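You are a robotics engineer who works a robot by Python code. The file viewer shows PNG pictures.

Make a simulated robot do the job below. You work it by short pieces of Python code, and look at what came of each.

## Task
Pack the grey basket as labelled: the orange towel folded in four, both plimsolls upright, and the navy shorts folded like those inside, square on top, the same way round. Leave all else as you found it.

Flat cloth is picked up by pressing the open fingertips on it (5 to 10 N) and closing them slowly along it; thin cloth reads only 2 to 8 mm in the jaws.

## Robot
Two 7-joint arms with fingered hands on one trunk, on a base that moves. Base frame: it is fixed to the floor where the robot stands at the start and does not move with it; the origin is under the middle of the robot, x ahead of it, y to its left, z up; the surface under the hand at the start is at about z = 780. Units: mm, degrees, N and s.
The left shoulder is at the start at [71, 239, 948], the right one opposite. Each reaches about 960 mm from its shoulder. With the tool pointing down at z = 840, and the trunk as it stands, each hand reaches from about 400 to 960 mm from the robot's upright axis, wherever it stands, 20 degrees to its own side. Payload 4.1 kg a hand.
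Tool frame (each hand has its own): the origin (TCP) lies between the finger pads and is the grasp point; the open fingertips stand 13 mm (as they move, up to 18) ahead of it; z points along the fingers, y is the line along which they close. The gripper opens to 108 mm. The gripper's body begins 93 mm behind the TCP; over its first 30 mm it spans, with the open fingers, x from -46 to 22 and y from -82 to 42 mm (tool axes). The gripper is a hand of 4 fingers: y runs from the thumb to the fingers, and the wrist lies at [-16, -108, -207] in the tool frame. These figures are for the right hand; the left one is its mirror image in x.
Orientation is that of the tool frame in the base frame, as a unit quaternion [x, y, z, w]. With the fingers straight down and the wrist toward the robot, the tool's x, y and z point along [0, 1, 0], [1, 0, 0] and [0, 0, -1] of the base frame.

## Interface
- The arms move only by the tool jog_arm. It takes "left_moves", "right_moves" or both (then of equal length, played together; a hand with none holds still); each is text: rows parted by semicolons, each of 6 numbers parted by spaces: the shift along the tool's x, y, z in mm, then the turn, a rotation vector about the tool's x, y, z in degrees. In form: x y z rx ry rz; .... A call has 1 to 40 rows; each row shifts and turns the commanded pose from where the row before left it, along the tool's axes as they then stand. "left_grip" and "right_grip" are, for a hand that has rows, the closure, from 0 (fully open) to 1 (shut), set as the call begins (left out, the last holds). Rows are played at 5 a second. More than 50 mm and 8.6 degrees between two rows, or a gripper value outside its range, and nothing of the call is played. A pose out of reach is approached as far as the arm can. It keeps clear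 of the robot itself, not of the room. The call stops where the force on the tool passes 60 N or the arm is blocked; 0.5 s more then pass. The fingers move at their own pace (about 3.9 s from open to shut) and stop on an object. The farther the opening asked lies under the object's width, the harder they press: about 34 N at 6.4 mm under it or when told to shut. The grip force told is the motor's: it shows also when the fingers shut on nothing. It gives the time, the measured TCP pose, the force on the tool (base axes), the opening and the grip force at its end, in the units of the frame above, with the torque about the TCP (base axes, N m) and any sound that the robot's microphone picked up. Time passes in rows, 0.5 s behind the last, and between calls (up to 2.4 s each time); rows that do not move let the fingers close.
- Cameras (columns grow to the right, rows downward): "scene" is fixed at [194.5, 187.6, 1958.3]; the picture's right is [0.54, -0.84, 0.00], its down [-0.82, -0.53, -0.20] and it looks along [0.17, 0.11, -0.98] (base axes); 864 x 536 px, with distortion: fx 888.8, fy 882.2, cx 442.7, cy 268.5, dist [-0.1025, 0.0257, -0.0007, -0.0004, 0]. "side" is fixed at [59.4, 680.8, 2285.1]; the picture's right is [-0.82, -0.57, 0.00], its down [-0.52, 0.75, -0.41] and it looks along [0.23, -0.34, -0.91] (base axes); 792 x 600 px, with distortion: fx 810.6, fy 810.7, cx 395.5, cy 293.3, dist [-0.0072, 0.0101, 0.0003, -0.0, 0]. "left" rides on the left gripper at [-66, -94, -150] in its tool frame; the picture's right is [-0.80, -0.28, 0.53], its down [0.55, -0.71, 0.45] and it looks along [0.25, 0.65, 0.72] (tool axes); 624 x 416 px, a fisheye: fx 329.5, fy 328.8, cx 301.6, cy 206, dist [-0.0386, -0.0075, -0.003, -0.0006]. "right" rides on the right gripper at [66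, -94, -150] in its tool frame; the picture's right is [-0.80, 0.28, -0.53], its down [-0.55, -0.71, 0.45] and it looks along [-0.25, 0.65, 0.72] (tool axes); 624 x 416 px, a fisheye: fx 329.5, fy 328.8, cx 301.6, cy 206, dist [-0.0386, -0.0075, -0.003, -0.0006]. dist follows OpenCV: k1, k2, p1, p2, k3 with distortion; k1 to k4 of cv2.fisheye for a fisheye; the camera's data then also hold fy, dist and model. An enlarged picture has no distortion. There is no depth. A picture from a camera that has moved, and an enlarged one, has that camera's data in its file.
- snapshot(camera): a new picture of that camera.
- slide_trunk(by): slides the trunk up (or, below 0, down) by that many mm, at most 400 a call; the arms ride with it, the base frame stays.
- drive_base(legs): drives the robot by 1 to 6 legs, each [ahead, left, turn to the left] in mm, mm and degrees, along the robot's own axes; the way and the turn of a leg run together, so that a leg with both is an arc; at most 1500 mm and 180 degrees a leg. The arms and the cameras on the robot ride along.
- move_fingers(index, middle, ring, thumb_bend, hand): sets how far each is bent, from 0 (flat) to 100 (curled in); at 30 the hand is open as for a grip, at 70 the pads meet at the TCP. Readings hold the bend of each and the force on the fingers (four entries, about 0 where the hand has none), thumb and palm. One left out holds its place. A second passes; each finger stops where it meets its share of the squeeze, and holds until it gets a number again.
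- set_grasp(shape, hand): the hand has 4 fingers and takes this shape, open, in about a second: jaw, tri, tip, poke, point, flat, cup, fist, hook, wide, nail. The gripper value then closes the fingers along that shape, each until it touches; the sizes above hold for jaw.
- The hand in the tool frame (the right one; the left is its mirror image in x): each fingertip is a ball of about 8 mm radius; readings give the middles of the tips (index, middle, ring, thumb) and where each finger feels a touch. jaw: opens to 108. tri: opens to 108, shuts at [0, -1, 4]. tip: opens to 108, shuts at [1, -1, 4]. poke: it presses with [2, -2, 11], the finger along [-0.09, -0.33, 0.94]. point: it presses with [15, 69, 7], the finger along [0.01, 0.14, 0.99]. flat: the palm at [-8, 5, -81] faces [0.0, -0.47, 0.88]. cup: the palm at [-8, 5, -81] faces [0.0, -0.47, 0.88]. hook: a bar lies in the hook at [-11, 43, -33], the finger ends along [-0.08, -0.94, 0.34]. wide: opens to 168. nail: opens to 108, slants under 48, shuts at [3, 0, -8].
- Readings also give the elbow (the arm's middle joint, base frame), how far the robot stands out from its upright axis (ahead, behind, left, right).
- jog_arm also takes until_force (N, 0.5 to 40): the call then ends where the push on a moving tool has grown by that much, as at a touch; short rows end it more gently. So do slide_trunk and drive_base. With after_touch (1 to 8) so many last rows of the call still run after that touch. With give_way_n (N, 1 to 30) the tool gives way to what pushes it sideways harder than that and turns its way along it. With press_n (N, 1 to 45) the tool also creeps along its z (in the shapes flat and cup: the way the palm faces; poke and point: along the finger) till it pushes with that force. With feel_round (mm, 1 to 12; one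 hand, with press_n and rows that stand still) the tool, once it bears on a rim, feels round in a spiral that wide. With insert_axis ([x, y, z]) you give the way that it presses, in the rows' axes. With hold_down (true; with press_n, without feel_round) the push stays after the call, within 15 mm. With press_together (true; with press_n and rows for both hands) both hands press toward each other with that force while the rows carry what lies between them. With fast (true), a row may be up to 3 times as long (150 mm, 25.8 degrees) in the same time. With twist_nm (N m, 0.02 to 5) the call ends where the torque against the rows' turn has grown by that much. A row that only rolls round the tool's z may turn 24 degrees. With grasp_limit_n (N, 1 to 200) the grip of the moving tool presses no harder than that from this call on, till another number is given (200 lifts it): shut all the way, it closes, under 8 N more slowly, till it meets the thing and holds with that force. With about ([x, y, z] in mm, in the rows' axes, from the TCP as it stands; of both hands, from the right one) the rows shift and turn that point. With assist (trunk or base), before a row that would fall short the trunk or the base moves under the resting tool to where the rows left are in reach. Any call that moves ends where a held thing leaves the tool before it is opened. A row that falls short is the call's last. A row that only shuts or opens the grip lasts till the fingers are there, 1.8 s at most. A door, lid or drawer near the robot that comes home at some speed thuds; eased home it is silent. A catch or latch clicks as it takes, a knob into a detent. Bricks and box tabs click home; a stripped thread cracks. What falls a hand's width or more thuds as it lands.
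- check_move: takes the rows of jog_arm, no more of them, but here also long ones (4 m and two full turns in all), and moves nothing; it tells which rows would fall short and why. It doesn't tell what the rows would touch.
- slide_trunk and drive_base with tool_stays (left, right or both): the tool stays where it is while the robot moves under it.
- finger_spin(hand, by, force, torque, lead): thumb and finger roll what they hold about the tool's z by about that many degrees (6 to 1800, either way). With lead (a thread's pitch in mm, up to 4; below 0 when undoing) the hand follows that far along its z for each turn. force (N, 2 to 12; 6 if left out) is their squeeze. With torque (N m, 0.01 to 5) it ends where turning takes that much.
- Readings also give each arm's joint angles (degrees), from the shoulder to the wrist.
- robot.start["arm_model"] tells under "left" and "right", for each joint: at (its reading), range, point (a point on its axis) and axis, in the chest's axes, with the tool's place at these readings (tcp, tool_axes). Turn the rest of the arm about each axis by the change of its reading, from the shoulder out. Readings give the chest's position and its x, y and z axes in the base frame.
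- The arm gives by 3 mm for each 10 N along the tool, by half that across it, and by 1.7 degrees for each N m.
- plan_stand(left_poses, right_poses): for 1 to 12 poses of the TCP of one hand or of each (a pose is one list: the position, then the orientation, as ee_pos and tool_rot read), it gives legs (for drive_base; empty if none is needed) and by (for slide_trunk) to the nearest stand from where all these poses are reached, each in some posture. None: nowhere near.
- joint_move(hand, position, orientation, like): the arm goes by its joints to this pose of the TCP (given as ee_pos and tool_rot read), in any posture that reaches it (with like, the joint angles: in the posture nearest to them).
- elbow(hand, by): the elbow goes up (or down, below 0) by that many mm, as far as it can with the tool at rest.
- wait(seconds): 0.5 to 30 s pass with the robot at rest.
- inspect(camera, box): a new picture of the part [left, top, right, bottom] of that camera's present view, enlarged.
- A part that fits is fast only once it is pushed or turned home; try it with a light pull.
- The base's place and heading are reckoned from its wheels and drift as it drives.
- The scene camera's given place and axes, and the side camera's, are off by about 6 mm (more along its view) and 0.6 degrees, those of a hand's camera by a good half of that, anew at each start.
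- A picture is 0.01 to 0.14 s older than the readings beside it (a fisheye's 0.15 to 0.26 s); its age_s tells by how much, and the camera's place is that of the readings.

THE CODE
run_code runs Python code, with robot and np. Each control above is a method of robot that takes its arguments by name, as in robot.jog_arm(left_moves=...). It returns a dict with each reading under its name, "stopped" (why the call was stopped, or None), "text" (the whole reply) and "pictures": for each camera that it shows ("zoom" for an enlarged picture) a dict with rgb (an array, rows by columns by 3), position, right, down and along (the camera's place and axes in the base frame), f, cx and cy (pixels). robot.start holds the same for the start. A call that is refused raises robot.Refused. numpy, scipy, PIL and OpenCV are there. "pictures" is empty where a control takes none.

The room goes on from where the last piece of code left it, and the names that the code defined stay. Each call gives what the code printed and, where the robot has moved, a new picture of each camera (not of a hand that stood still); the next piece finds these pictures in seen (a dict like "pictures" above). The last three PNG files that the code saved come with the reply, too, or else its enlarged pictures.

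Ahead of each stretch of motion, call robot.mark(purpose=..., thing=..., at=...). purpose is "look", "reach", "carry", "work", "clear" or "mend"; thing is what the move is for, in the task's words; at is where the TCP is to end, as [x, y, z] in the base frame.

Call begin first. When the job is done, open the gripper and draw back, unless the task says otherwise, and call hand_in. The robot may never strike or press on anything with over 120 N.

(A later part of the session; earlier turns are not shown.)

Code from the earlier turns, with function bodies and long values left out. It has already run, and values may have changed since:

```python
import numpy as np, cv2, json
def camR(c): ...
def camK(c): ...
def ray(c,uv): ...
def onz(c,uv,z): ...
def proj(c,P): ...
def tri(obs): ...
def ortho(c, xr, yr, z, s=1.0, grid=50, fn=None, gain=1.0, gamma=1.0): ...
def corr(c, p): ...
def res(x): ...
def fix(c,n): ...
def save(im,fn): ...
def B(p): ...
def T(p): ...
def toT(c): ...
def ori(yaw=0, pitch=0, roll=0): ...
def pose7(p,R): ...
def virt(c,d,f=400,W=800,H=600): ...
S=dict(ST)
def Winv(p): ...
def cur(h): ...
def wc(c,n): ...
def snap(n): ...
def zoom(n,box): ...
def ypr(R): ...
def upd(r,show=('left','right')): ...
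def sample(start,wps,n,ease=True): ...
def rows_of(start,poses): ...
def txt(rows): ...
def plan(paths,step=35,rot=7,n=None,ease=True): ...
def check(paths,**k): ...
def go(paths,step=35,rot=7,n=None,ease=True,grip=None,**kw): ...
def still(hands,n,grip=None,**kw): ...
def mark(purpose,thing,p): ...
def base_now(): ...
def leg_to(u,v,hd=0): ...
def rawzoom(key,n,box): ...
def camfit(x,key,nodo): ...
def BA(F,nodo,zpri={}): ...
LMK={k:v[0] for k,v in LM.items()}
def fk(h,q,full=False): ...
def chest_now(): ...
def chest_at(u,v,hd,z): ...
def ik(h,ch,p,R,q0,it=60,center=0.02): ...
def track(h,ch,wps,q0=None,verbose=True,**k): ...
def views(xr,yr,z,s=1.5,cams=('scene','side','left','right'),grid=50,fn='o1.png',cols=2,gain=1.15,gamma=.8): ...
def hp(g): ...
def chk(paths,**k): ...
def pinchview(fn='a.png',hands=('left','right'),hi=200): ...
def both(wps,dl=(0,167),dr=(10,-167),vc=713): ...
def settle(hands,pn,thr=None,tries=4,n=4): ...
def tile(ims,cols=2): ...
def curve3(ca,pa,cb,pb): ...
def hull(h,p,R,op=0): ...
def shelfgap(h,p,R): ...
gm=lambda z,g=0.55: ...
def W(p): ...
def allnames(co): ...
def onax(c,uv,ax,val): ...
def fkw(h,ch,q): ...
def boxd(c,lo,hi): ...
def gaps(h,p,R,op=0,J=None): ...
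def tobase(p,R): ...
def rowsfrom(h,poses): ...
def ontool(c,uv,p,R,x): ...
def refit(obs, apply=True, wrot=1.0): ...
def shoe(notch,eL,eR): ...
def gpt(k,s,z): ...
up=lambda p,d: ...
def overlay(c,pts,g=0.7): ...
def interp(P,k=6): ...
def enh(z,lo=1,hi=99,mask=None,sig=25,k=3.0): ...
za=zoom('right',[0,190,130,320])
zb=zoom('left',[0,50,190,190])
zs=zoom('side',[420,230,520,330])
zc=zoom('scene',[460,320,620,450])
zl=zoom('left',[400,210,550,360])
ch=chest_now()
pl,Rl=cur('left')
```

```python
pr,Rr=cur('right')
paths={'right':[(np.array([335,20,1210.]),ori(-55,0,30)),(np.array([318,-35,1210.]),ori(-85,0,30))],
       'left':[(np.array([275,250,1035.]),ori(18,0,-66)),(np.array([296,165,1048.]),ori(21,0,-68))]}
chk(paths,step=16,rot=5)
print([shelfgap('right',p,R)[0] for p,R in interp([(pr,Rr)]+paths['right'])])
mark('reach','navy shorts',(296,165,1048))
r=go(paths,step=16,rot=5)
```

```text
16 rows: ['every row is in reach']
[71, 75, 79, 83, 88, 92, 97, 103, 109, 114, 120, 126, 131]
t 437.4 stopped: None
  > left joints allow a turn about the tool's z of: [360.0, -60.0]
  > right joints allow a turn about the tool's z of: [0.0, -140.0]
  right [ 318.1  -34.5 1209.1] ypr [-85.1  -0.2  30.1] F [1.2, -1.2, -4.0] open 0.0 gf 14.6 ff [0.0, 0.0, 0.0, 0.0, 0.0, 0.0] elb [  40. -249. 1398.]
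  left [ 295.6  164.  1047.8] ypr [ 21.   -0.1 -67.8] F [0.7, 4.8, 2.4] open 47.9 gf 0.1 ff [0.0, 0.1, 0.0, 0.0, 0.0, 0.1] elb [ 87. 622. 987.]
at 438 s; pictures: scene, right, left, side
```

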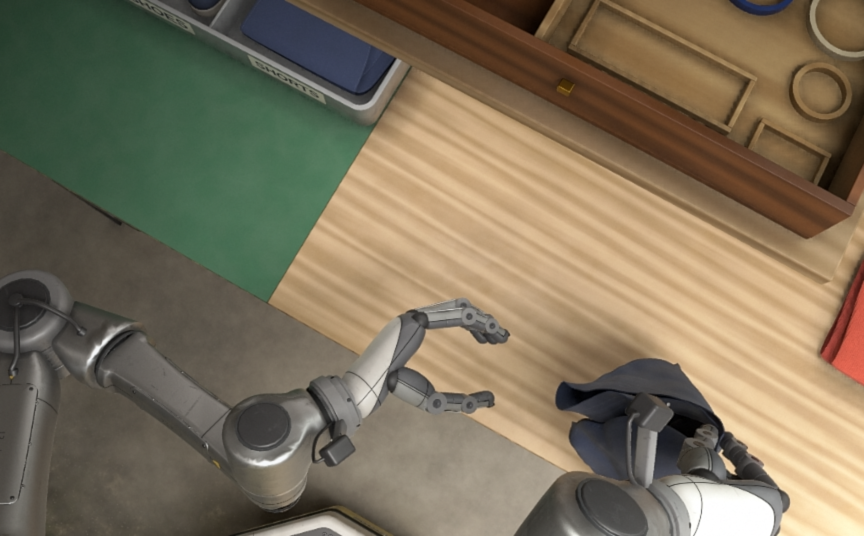

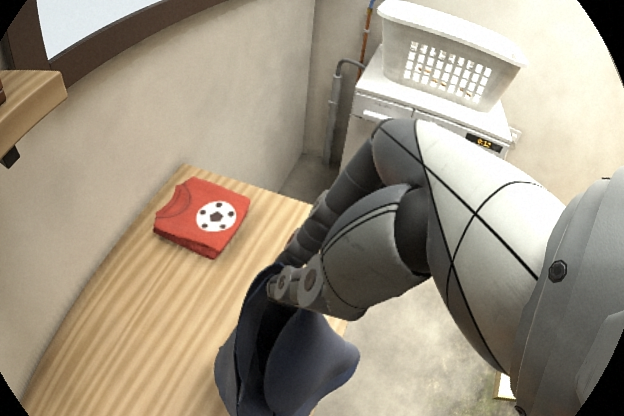

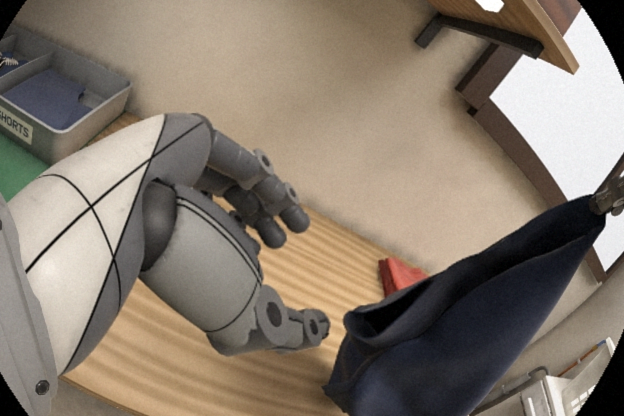

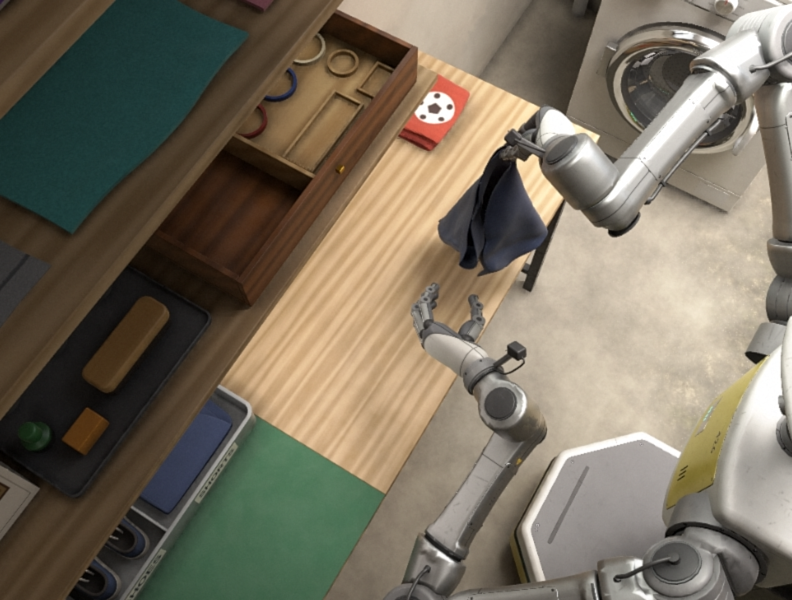

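```python
zl=zoom('left',[315,250,455,390]); zs=zoom('side',[425,205,515,290]); zc=zoom('scene',[540,345,680,450])
save(tile([gm(zl,.42),enh(zl,sig=10,k=2)]),'o2.png'); save(gm(zs,.45),'o1.png'); save(gm(zc,.45),'o3.png')
```

```text
at 439 s; pictures: o2.png, o1.png, o3.png
```

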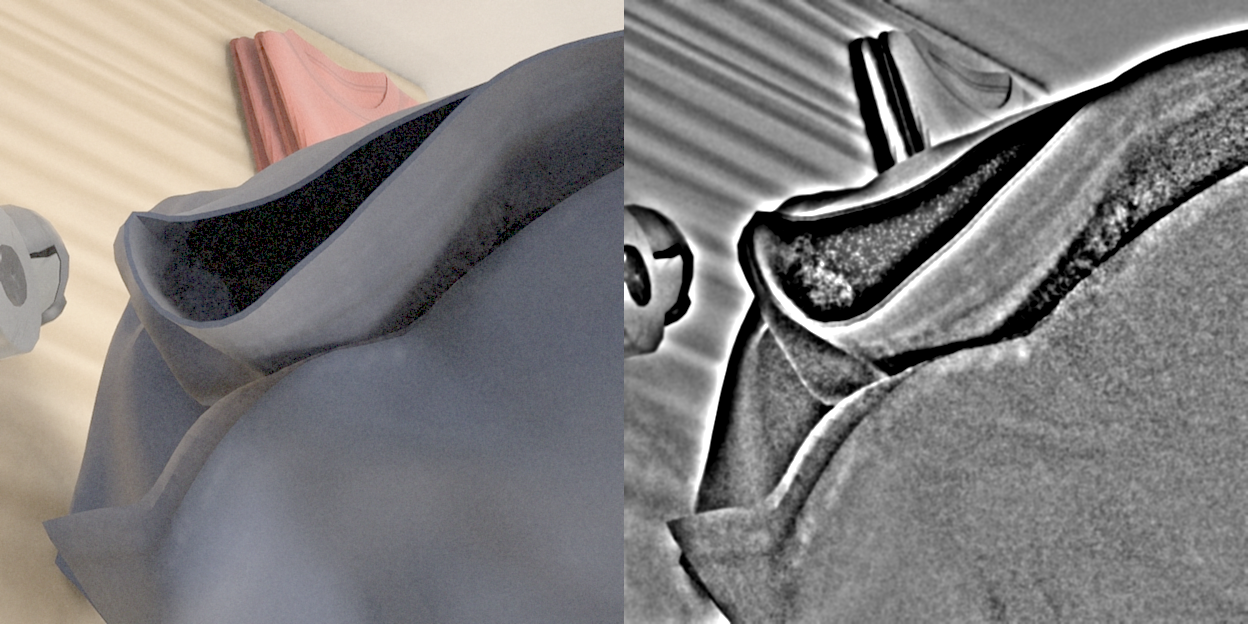

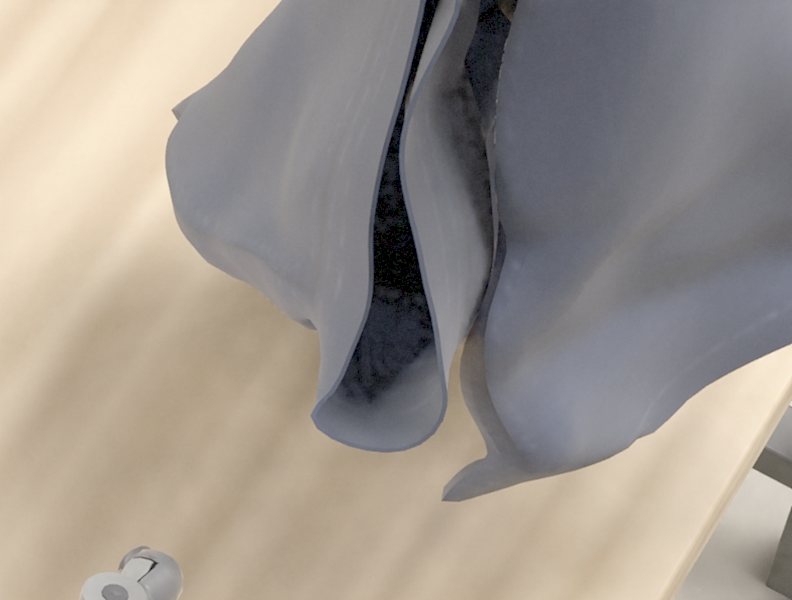

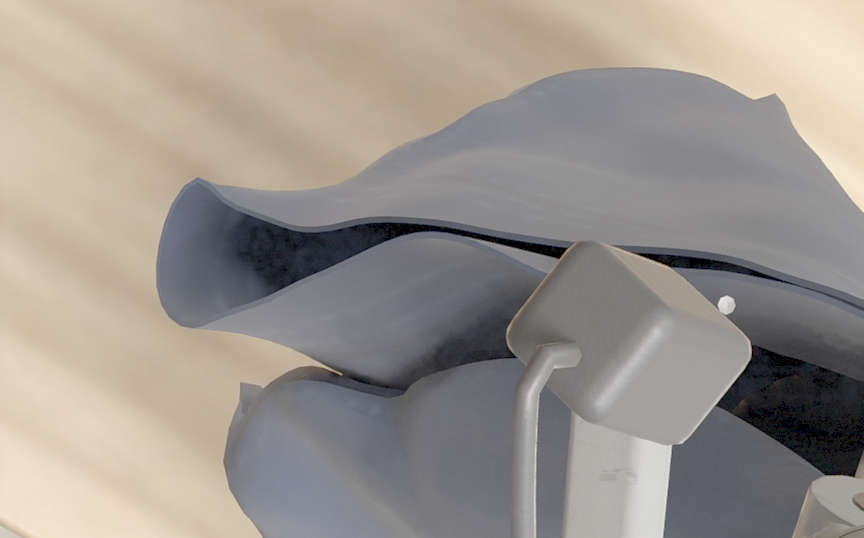

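```python
print('corner',tri([(zs,(312,414)),(zl,(133,212)),(zc,(197,178))]),tri([(zl,(133,212)),(zc,(197,178))]))
print('near'); e1=curve3(zc,[(225,203),(270,222),(305,230),(385,218),(470,230)],zl,[(133,212),(165,218),(230,212),(290,192),(350,152),(410,118),(470,93)])
print('far'); e2=curve3(zc,[(168,220),(157,275),(180,322),(240,308),(330,268),(410,235)],zl,[(130,218),(127,250),(140,290),(170,318),(215,324),(245,310),(300,265),(370,195),(440,120),(480,85)])
print('leg A hem tip',tri([(zs,(443,499)),(zl,(45,521)),(zc,(241,383))]))
print('contact',tri([(zs,(480,318)),(zl,(268,374))]),tri([(zc,(340,375)),(zl,(268,374))]))
print('legA ridge'); e4=curve3(zc,[(405,393),(430,372),(500,360)],zl,[(268,374),(330,350),(405,333),(450,280),(520,230),(620,168)])
```

```text
corner (array([326.3,  85.6, 999.3]), [1.9, 1.5, 0.9]) (array([326.1,  86.6, 998.7]), [0.7, 0.7])
near
(225, 203) (array([ 322.5,   79.3, 1009.3]), [0.0, 0.0])
(270, 222) (array([ 322.2,   70.5, 1021.2]), [0.0, 0.0])
(305, 230) (array([ 320.6,   66.9, 1050.9]), [0.0, 0.0])
(385, 218) (array([ 330.2,   54.4, 1055.1]), [0.0, 0.0])
(470, 230) (array([ 336.3,   40.6, 1064.2]), [1.5, 1.5])
far
(168, 220) (array([315. ,  87.1, 996.1]), [0.2, 0.2])
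(157, 275) (array([303. ,  83.9, 999.8]), [0.0, 0.0])
(180, 322) (array([ 295.3,   77. , 1017.3]), [0.4, 0.4])
(240, 308) (array([ 305. ,   65.8, 1005.8]), [0.0, 0.0])
(330, 268) (array([326.1,  48.5, 970.9]), [0.0, 0.0])
(410, 235) (array([ 329.5,   48.5, 1056.2]), [0.0, 0.0])
leg A hem tip (array([301.2,  45.2, 903.8]), [1.8, 1.3, 0.9])
contact (array([308.5,  33.1, 983.6]), [3.2, 3.2]) (array([306.2,  39. , 987. ]), [1.5, 1.5])
legA ridge
(405, 393) (array([ 305.1,   29.4, 1020.5]), [0.3, 0.3])
(430, 372) (array([ 313.5,   23.6, 1001. ]), [0.0, 0.0])
(500, 360) (array([ 319.3,   17. , 1031.7]), [0.0, 0.0])
at 439 s; pictures: none, as the robot has not moved
```

```python
def frame(z,y):
    z=np.array(z,float); z/=np.linalg.norm(z); y=np.array(y,float); y-=z*(y@z); y/=np.linalg.norm(y); return np.stack([np.cross(y,z),y,z],1)
Rg=frame((0.28,-0.92,-0.27),(0.84,0.09,0.52)); pg=np.array([317,58,1010.]); print(ypr(Rg))
paths={'left':[(pg-55*Rg[:,2],Rg),(pg,Rg)]}
chk(paths,step=14,rot=6)
mark('reach','navy shorts',pg)
r=go(paths,step=14,rot=6)
zl=zoom('left',[250,190,420,360]); zs=zoom('side',[425,215,515,300]); zc=zoom('scene',[520,345,660,450])
save(gm(zl,.42),'o2.png'); save(tile([gm(zs,.45),gm(zc,.45)]),'o1.png')
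```

```text
[  6.9  31.8 -71.4]
16 rows: ['every row is in reach']
t 443.0 stopped: None
  > left joints allow a turn about the tool's z of: [320.0, -120.0]
  left [ 317.1   58.3 1010.3] ypr [  7.   31.8 -71.9] F [0.4, 5.8, 3.3] open 47.9 gf 0.1 ff [0.0, 0.1, 0.0, 0.0, 0.1, 0.1] elb [ 69. 547. 895.]
at 444 s; pictures: scene, left, side, o2.png, o1.png
```

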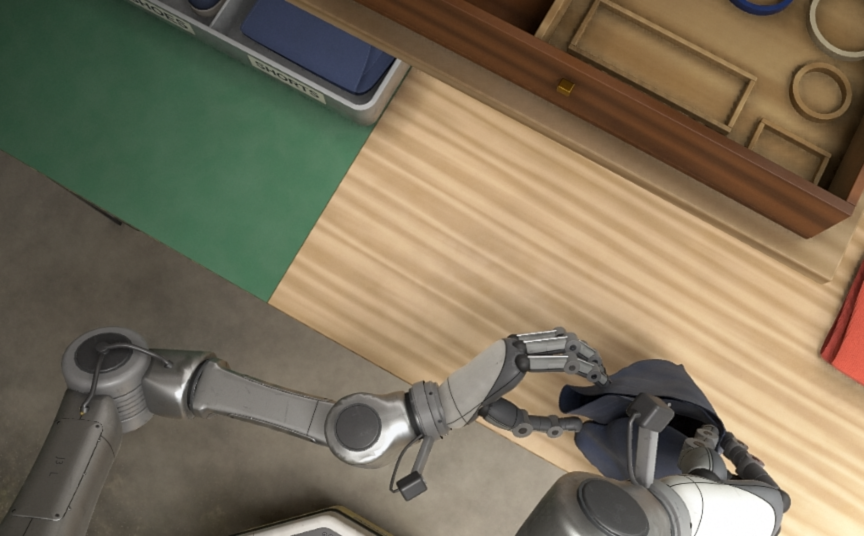

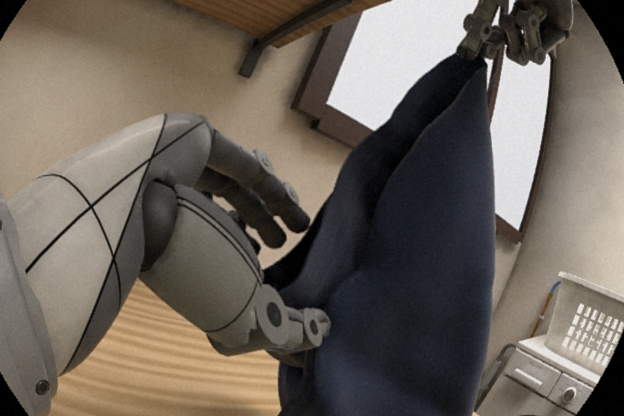

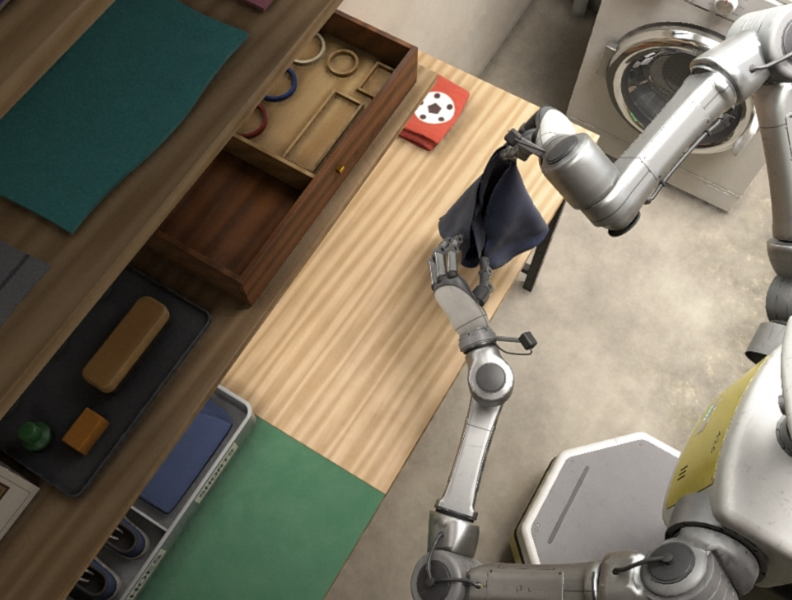

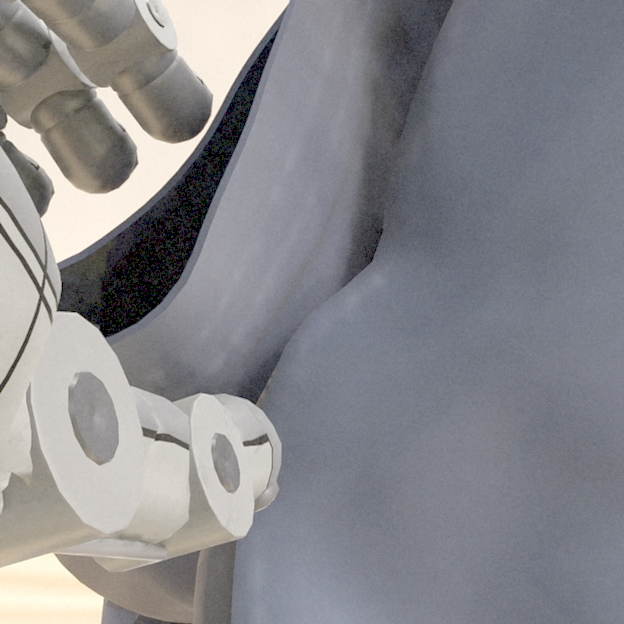

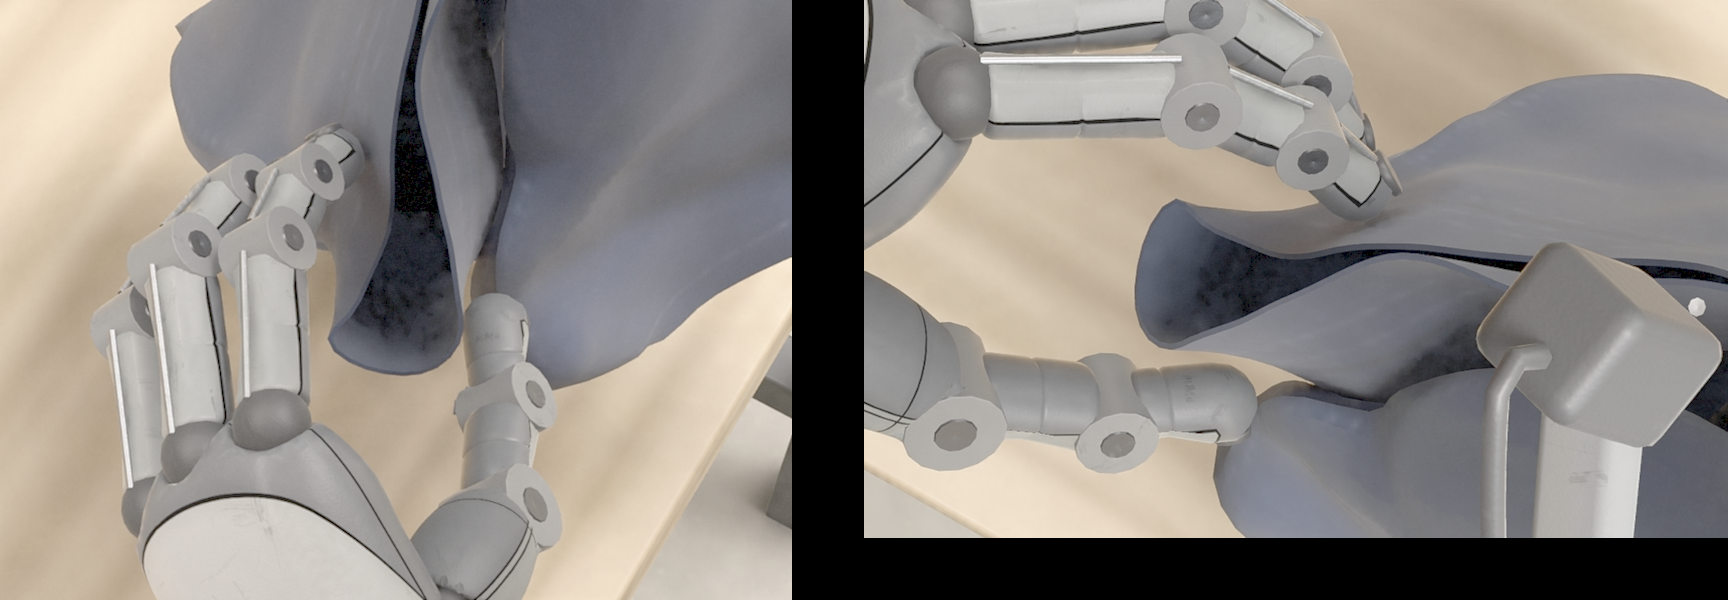

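```python
r=still(['left'],9,grip=1.0,grasp_limit_n=16)
zl=zoom('left',[230,190,380,340]); zs=zoom('side',[425,215,515,300]); zc=zoom('scene',[520,345,660,450])
save(gm(zl,.42),'o2.png'); save(tile([gm(zs,.45),gm(zc,.45)]),'o1.png')
print(S['left_fingertips'])
```

```text
t 447.8 stopped: None
  > left joints allow a turn about the tool's z of: [320.0, -120.0]
  left [ 317.1   58.2 1010.4] ypr [  7.   31.8 -71.9] F [0.4, 5.7, 3.7] open 0.0 gf 15.6 ff [0.0, 0.1, 0.0, 0.0, 0.0, 0.0] elb [ 70. 547. 895.]
[[-9.7, 0.4, 4.3], [8.1, 1.7, 5.8], [26.7, -0.6, 1.2], [-0.3, -12.1, 4.2]]
at 448 s; pictures: scene, left, side, o2.png, o1.png
```

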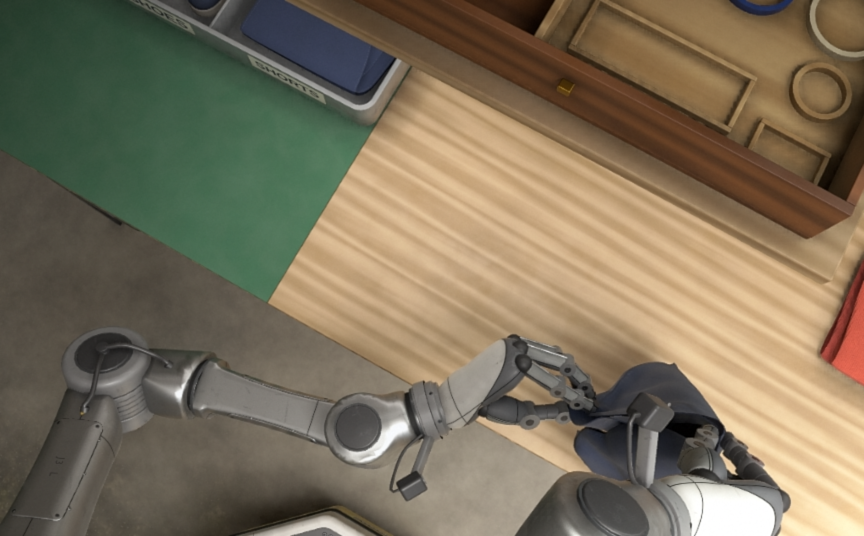

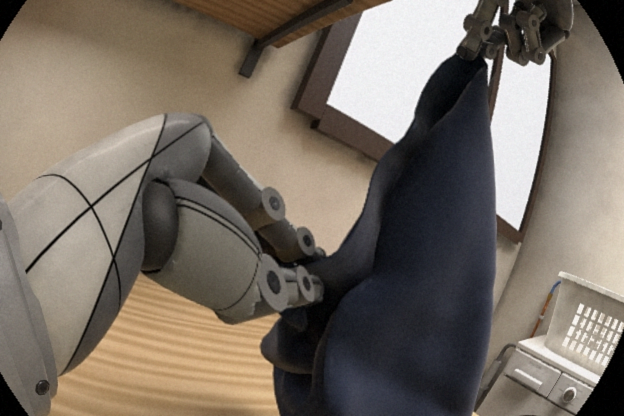

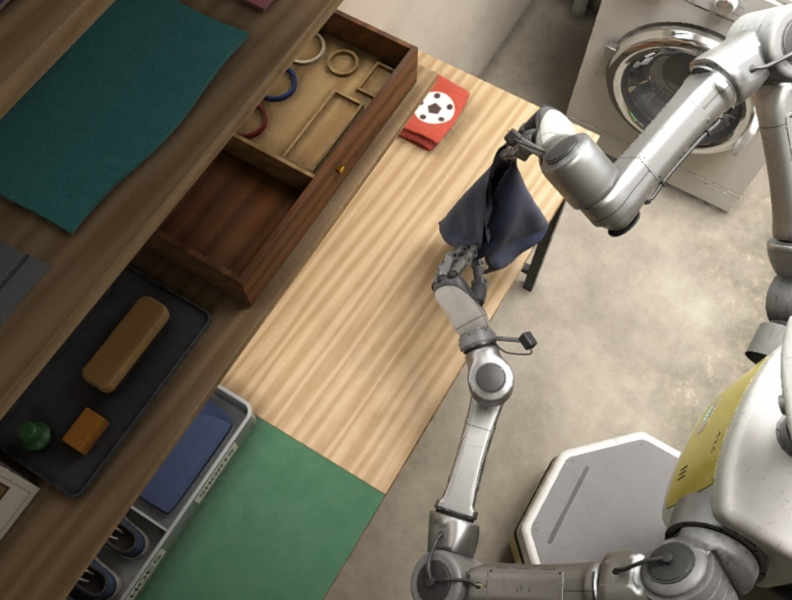

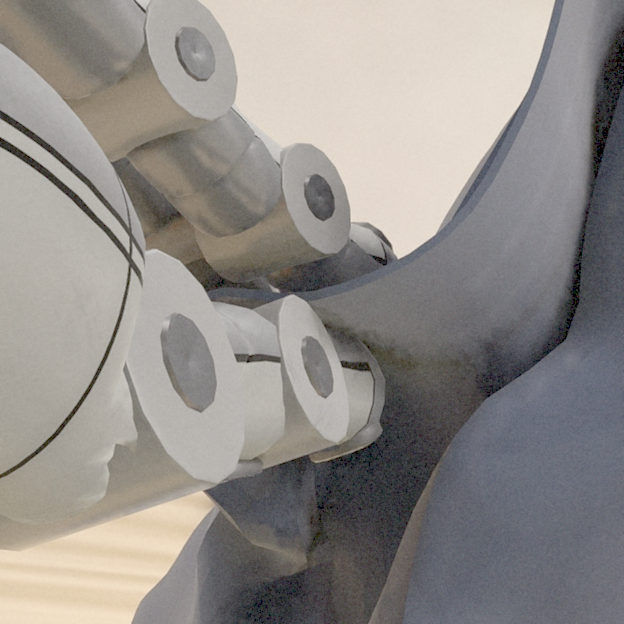

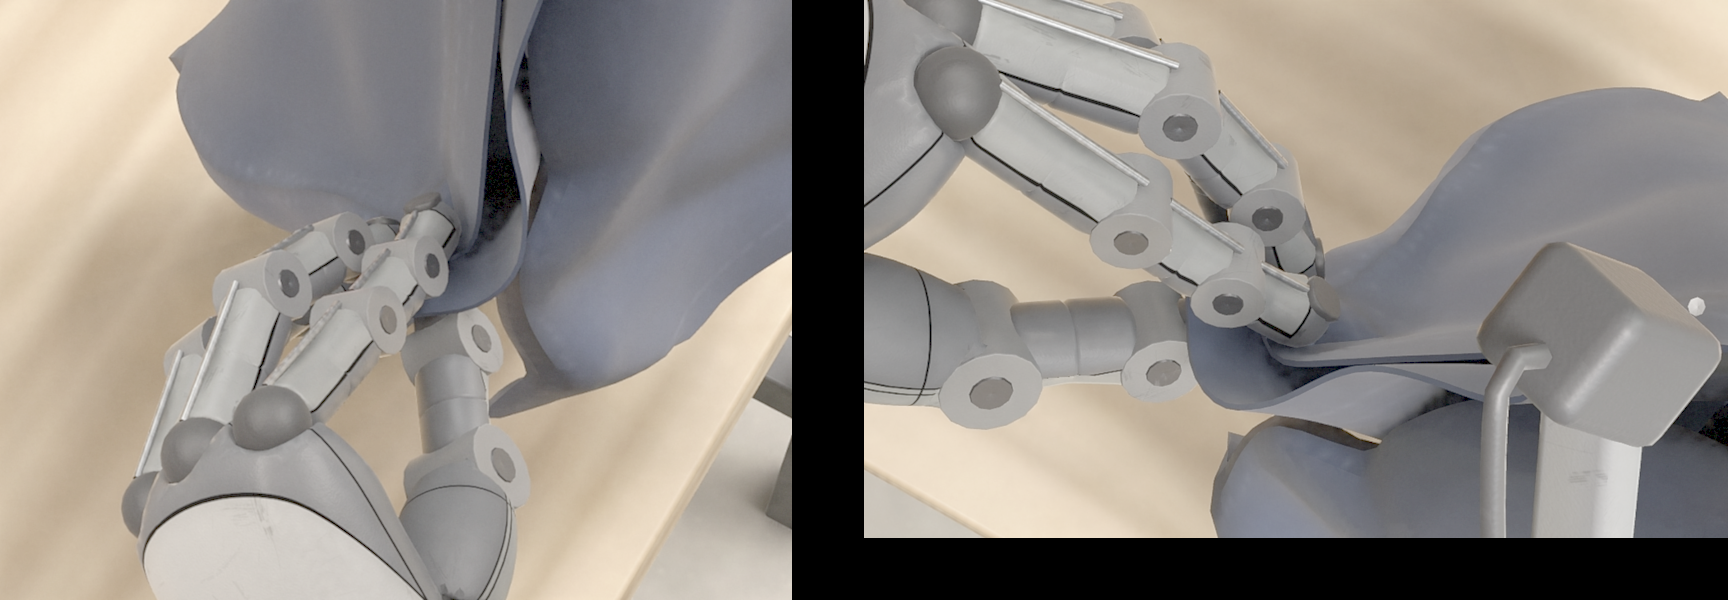

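```python
pr,Rr=cur('right'); pl,Rl=cur('left')
paths={'right':[(np.array([345,5,1190.]),ori(-42,6,42)),(np.array([380,60,1150.]),ori(0,15,55))],
       'left':[(np.array([345,178,1075.]),ori(4,24,-56)),(np.array([380,282,1150.]),ori(0,15,-40))]}
chk(paths,step=18,rot=5)
print([shelfgap('right',p,R)[0] for p,R in interp([(pr,Rr)]+paths['right'])],[shelfgap('left',p,R)[0] for p,R in interp([(pl,Rl)]+paths['left'])])
mark('work','navy shorts',(380,282,1150))
r=go(paths,step=18,rot=5)
```

```text
24 rows: ['every row is in reach']
[131, 126, 121, 115, 110, 105, 100, 98, 97, 94, 91, 89, 89] [263, 250, 235, 221, 207, 192, 178, 162, 145, 128, 112, 96, 80]
t 453.4 stopped: None
  > left joints allow a turn about the tool's z of: [360.0, -150.0]
  > right joints allow a turn about the tool's z of: [160.0, -360.0]
  right [ 379.    59.8 1150.1] ypr [ 0.1 15.1 55.1] F [0.5, -2.4, -3.2] open 0.0 gf 14.8 ff [0.1, 0.0, 0.1, 0.0, 0.0, 0.0] elb [  15. -372. 1238.]
  left [ 378.9  283.  1151.4] ypr [ -0.1  15.3 -39.9] F [-0.9, 2.5, 0.7] open 0.0 gf 16.0 ff [0.1, 0.0, 0.0, 0.1, 0.1, 0.0] elb [  28.  705. 1253.]
at 454 s; pictures: scene, right, left, side
```

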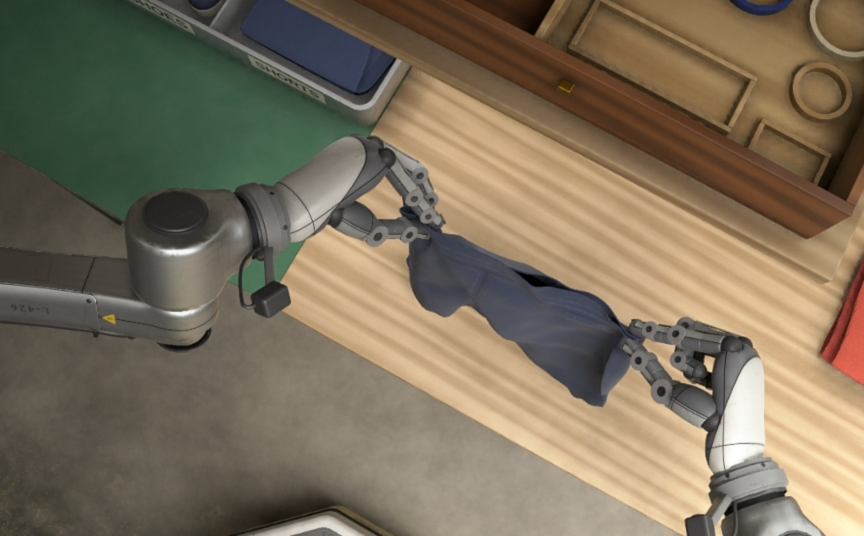

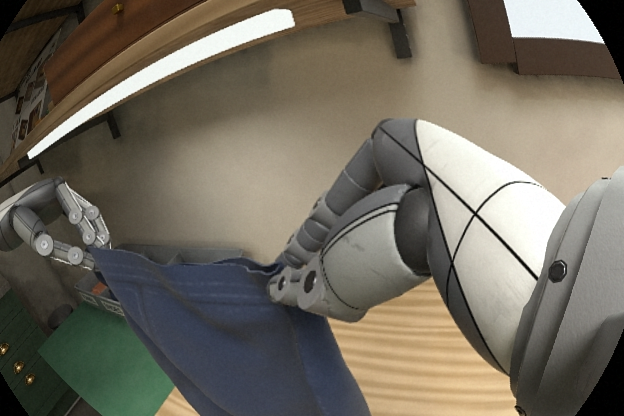

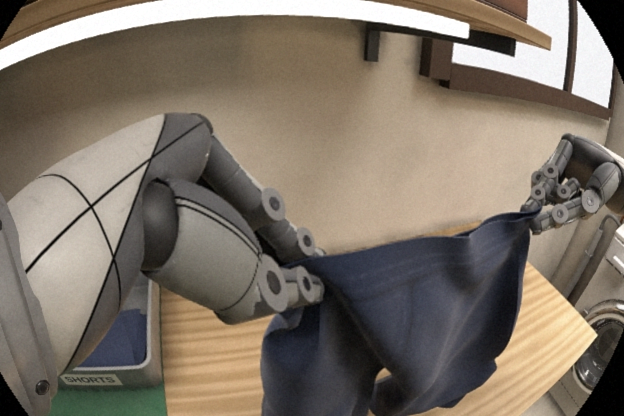

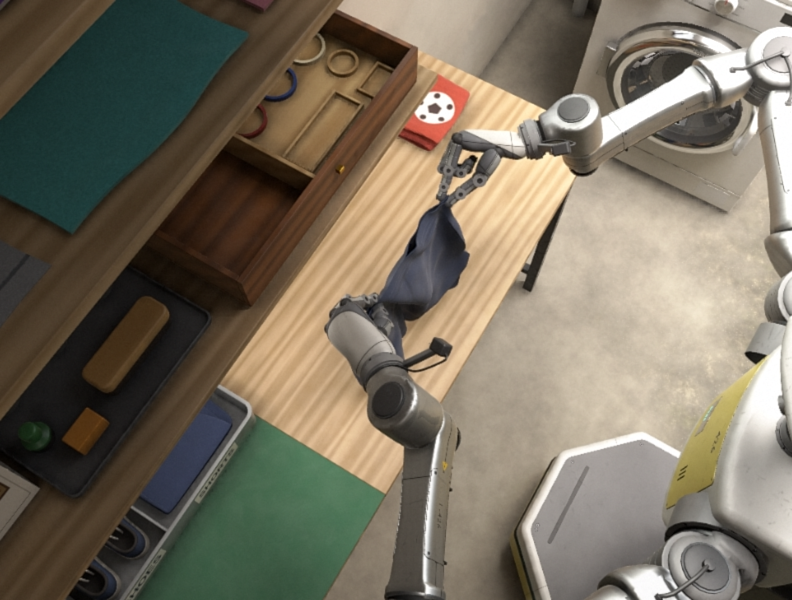

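```python
zc=zoom('scene',[385,185,665,425]); zl=zoom('left',[330,190,560,416]); zr=zoom('right',[80,210,330,416]); zs=zoom('side',[350,185,490,360])
save(gm(zc,.45),'o1.png'); save(tile([gm(zl,.42),gm(zr,.45)]),'o2.png'); save(gm(zs,.45),'o3.png')
```

```text
at 457 s; pictures: o1.png, o2.png, o3.png
```

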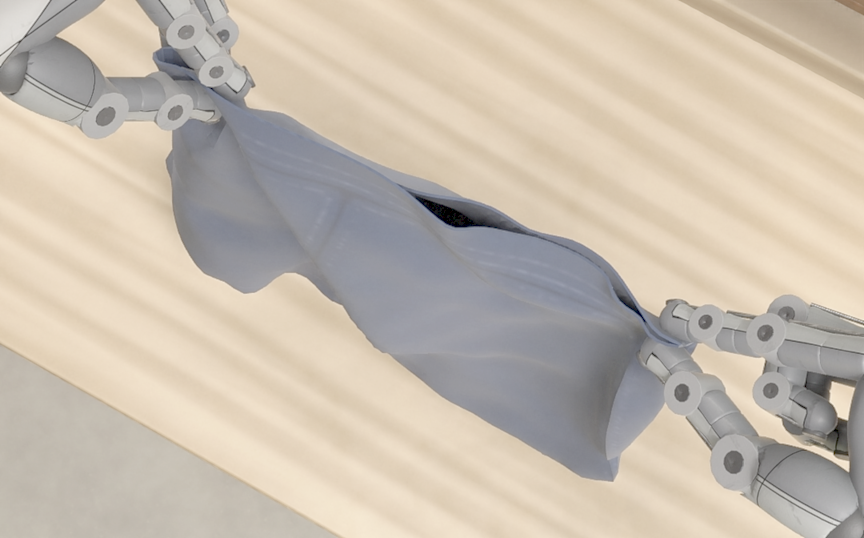

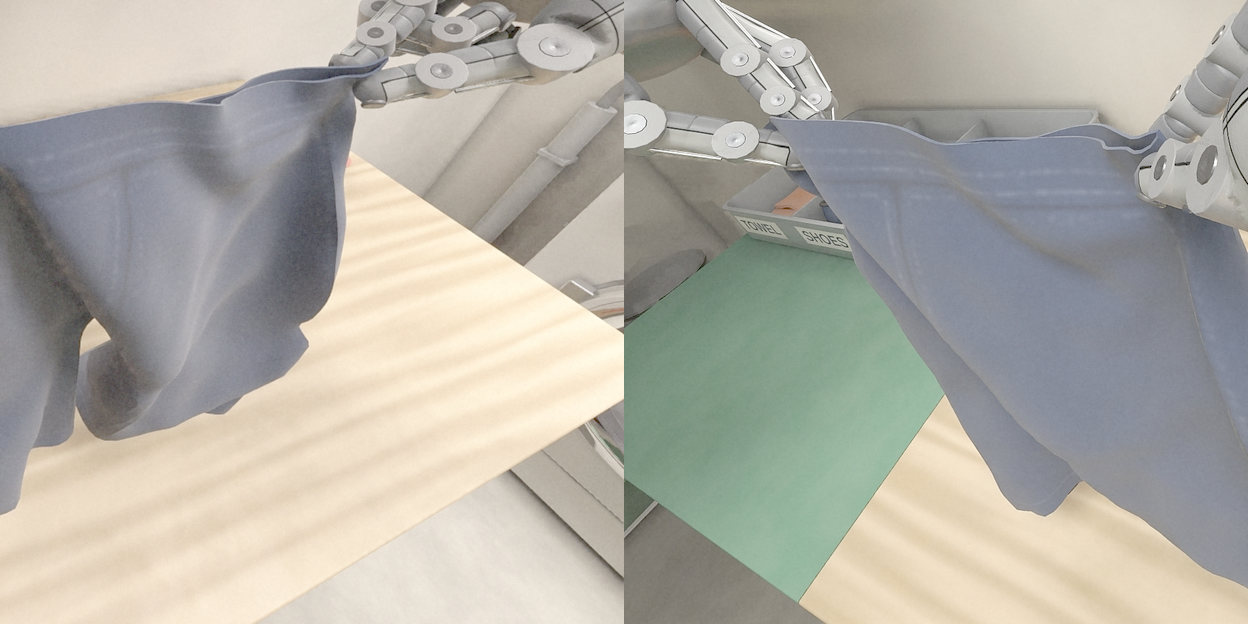

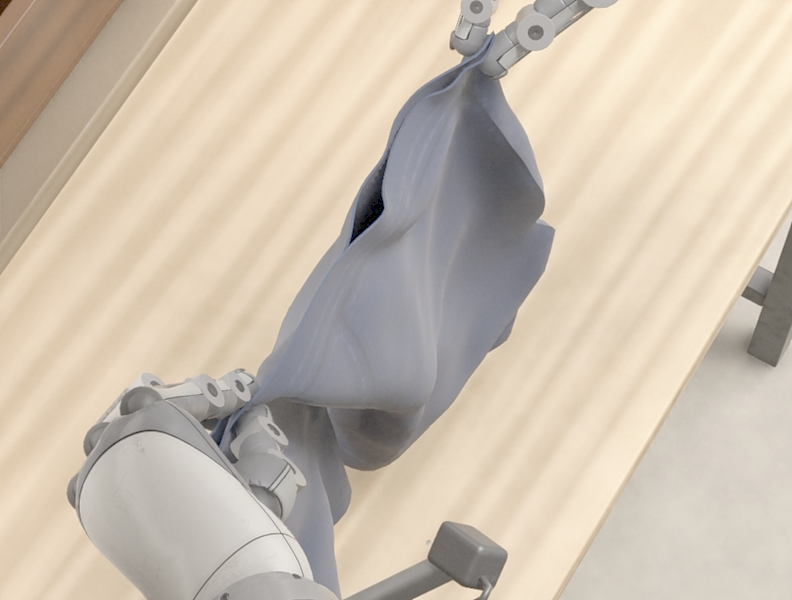

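```python
print('junction near',tri([(zc,(338,200)),(zl,(127,172)),(zr,(261,187))]))
print('left end',tri([(zc,(155,52)),(zs,(218,428))]),' right end',tri([(zc,(692,345)),(zl,(386,60)),(zs,(493,34))]))
e1=curve3(zc,[(250,107),(330,142),(405,188),(452,227),(490,228),(560,248),(610,285),(645,328)],zr,[(150,118),(230,121),(280,125),(320,143),(400,141),(470,139),(485,150),(515,150),(540,135)])
print('crotch',tri([(zl,(95,318)),(zs,(328,412))]))
print('hemA',tri([(zl,(308,343)),(zs,(553,230)),(zc,(613,479))]))
print('hemA2',tri([(zl,(105,440)),(zs,(368,470))]))
save(tile([enh(zl,sig=10,k=2),enh(zr,sig=10,k=2)]),'o2.png'); save(enh(zc,sig=10,k=2),'o1.png')
```

```text
junction near (array([ 360.9,  212.9, 1134.2]), [1.6, 1.1, 0.8])
left end (array([ 367.5,  304.4, 1187.5]), [1.3, 1.3])  right end (array([ 373.3,   56.2, 1157. ]), [0.9, 0.5, 1.3])
(250, 107) (array([ 369.4,  261.6, 1167.4]), [0.0, 0.0])
(330, 142) (array([ 373.6,  225.8, 1163.4]), [0.1, 0.1])
(405, 188) (array([ 371.9,  189.5, 1163.1]), [0.1, 0.1])
(452, 227) (array([ 368.2,  164.7, 1157.4]), [0.2, 0.2])
(490, 228) (array([ 376.7,  150.7, 1151.4]), [0.4, 0.4])
(560, 248) (array([ 385.1,  120.7, 1146.2]), [0.0, 0.0])
(610, 285) (array([ 381.6,   95.2, 1146.2]), [0.0, 0.0])
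(645, 328) (array([ 370.9,   75.3, 1155.1]), [0.0, 0.0])
crotch (array([ 370.6,  201.9, 1003.1]), [4.3, 4.3])
hemA (array([338.8,  25.5, 933.3]), [0.9, 0.9, 0.3])
hemA2 (array([410.8,  84.1, 620.8]), [3.0, 3.0])
at 457 s; pictures: o2.png, o1.png
```

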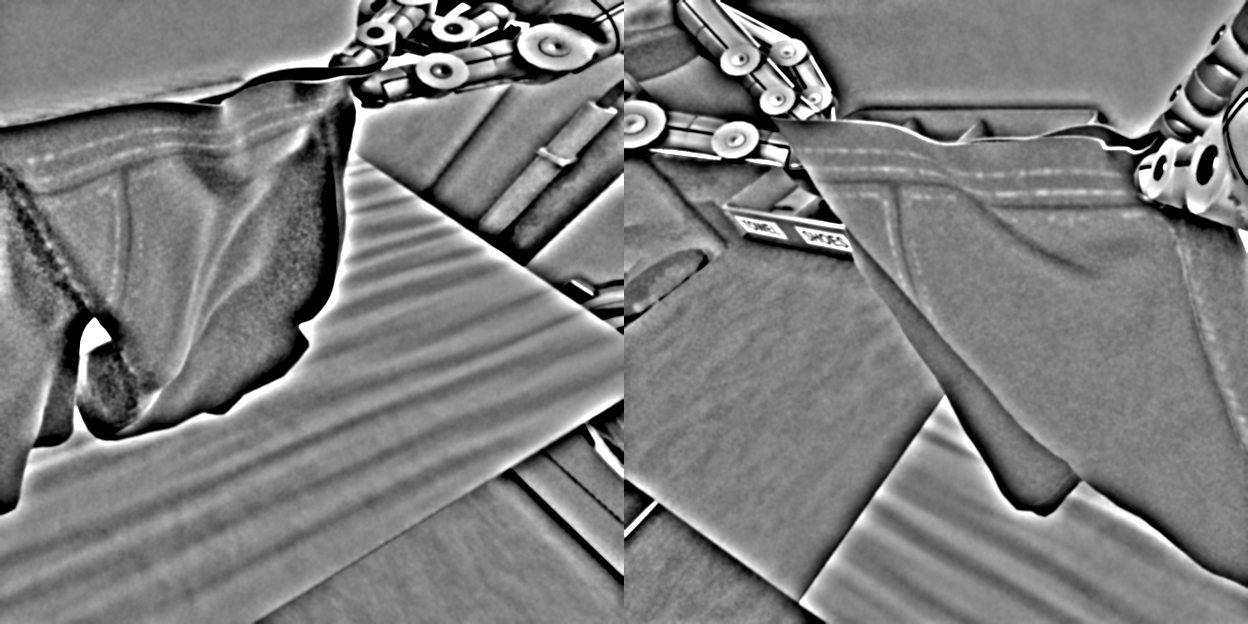

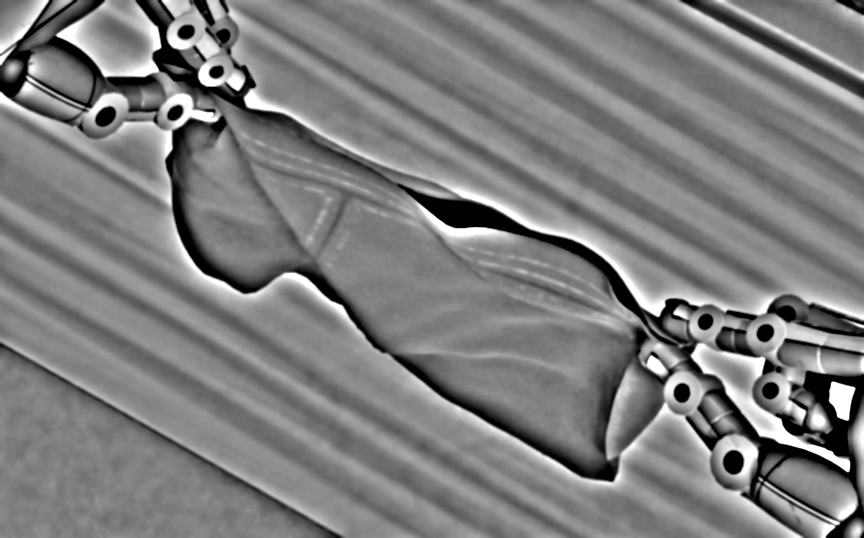

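```python
pr,Rr=cur('right'); pl,Rl=cur('left')
paths={'right':[(np.array([370,100,1090.]),ori(0,12,68)),(np.array([360,148,1040.]),ori(0,10,80))],
       'left':[(np.array([362,280,1190.]),ori(0,10,-35)),(np.array([350,270,1215.]),ori(0,5,-30))]}
chk(paths,step=18,rot=5)
print([shelfgap('left',p,R)[0] for p,R in interp([(pl,Rl)]+paths['left'])])
ch=chest_now()
o=track('right',ch,interp([(pr,Rr)]+paths['right']+[(np.array([345,95,1035.]),ori(25,35,50)),(np.array([325,50,1035.]),ori(65,62,0))],3))
```

```text
10 rows: ['every row is in reach']
[79, 75, 72, 68, 66, 64, 62, 61, 60, 60, 60, 60, 60]
    [ 379.    59.8 1150.1] q [ 85.  78. -84. 120.  28. -15. 129.] err 0.0 mg 24 elb [  21. -374. 1227.]
    [ 376.    73.2 1130.1] q [ 73.  75. -72. 120.  27. -16. 128.] err 0.0 mg 24 elb [  32. -375. 1178.]
    [ 373.    86.6 1110. ] q [ 63.  70. -63. 120.  26. -17. 125.] err 0.0 mg 24 elb [  39. -371. 1127.]
    [ 370.  100. 1090.] q [ 55.  65. -56. 119.  26. -18. 122.] err 0.0 mg 25 elb [  43. -362. 1076.]
    [ 366.7  116.  1073.3] q [ 48.  59. -51. 119.  25. -19. 119.] err 0.0 mg 25 elb [  44. -347. 1028.]
    [ 363.3  132.  1056.7] q [ 43.  53. -47. 118.  25. -19. 116.] err 0.0 mg 26 elb [  41. -327.  982.]
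    [ 360.  148. 1040.] q [ 39.  47. -44. 117.  25. -19. 112.] err 0.0 mg 27 elb [  35. -304.  942.]
    [ 355.   130.3 1038.3] q [ 43.  54. -49. 116.  28. -10. 103.] err 0.0 mg 28 elb [  36. -333.  985.]
    [ 350.   112.7 1036.7] q [ 48.  61. -57. 115.  30.  -1.  94.] err 0.0 mg 29 elb [  36. -355. 1033.]
    [ 345.   95. 1035.] q [ 55.  66. -65. 114.  28.   6.  88.] err 0.0 mg 30 elb [  35. -368. 1078.]
    [ 338.3   80.  1035. ] q [ 47.  65. -57. 114.  21.   8.  78.] err 0.0 mg 30 elb [  15. -375. 1047.]
    [ 331.7   65.  1035. ] q [ 40.  64. -50. 114.  15.  13.  69.] err 0.0 mg 30 elb [  -4. -378. 1019.]
    [ 325.   50. 1035.] q [ 34.  62. -44. 113.   9.  18.  60.] err 0.0 mg 31 elb [ -22. -379.  995.]
at 457 s; pictures: scene, side
```

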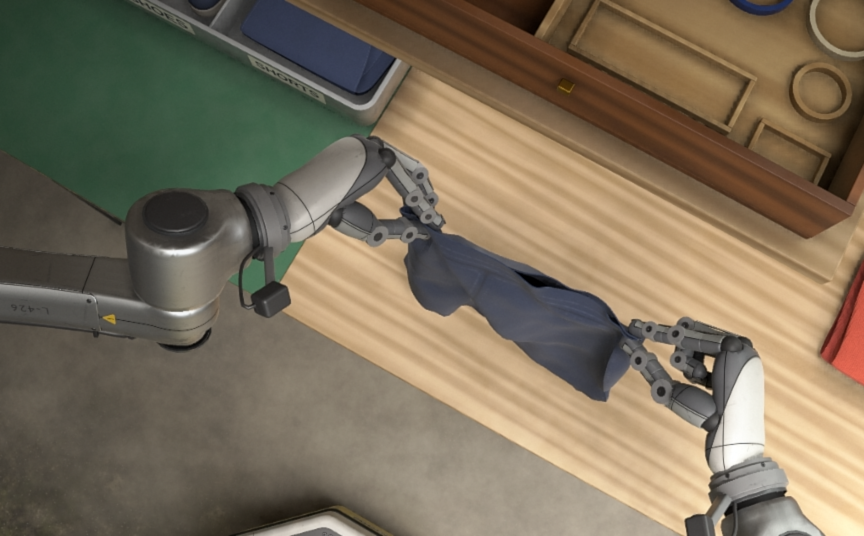

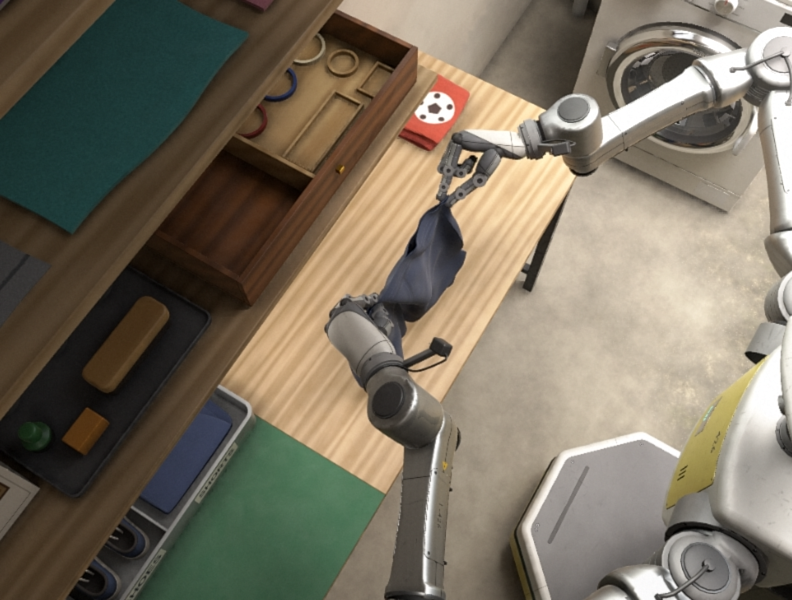

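```python
mark('mend','navy shorts',(325,55,1035))
r=go(paths,step=18,rot=5)
r=still(['right'],3,grip=0.68)
r=go({'right':[(np.array([352,112,1038.]),ori(6,18,72)),(np.array([340,80,1036.]),ori(32,42,42)),(np.array([325,55,1035.]),ori(65,62,0))]},step=18,rot=7)
```

```text
t 459.9 stopped: None
  > left joints allow a turn about the tool's z of: [220.0, -140.0]
  > right joints allow a turn about the tool's z of: [170.0, -360.0]
  right [ 360.1  148.1 1039.9] ypr [-0.   9.9 79.8] F [1.1, -3.4, -0.9] open 0.0 gf 14.8 ff [0.0, 0.0, 0.0, 0.0, 0.1, 0.0] elb [  42. -321.  981.]
  left [ 350.1  269.1 1214.4] ypr [ -0.1   4.9 -30.1] F [-0.6, 1.9, -0.5] open 0.0 gf 16.5 ff [0.1, 0.0, 0.1, 0.1, 0.0, 0.1] elb [  29.  668. 1329.]
t 461.7 stopped: None
  > right joints allow a turn about the tool's z of: [170.0, -360.0]
  right [ 360.1  148.  1039.9] ypr [-0.   9.9 79.8] F [1.2, -3.5, -1.7] open 36.1 gf 0.1 ff [0.1, 0.1, 0.0, 0.0, 0.0, 0.0] elb [  42. -321.  981.]
t 465.4 stopped: None
  > right joints allow a turn about the tool's z of: [160.0, -360.0]
  right [ 325.1   54.9 1034.7] ypr [64.7 62.2  0.2] F [0.5, -2.1, -2.1] open 36.1 gf 0.1 ff [0.0, 0.0, 0.0, 0.1, 0.1, 0.0] elb [ -26. -348.  942.]
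at 466 s; pictures: scene, right, left, side
```

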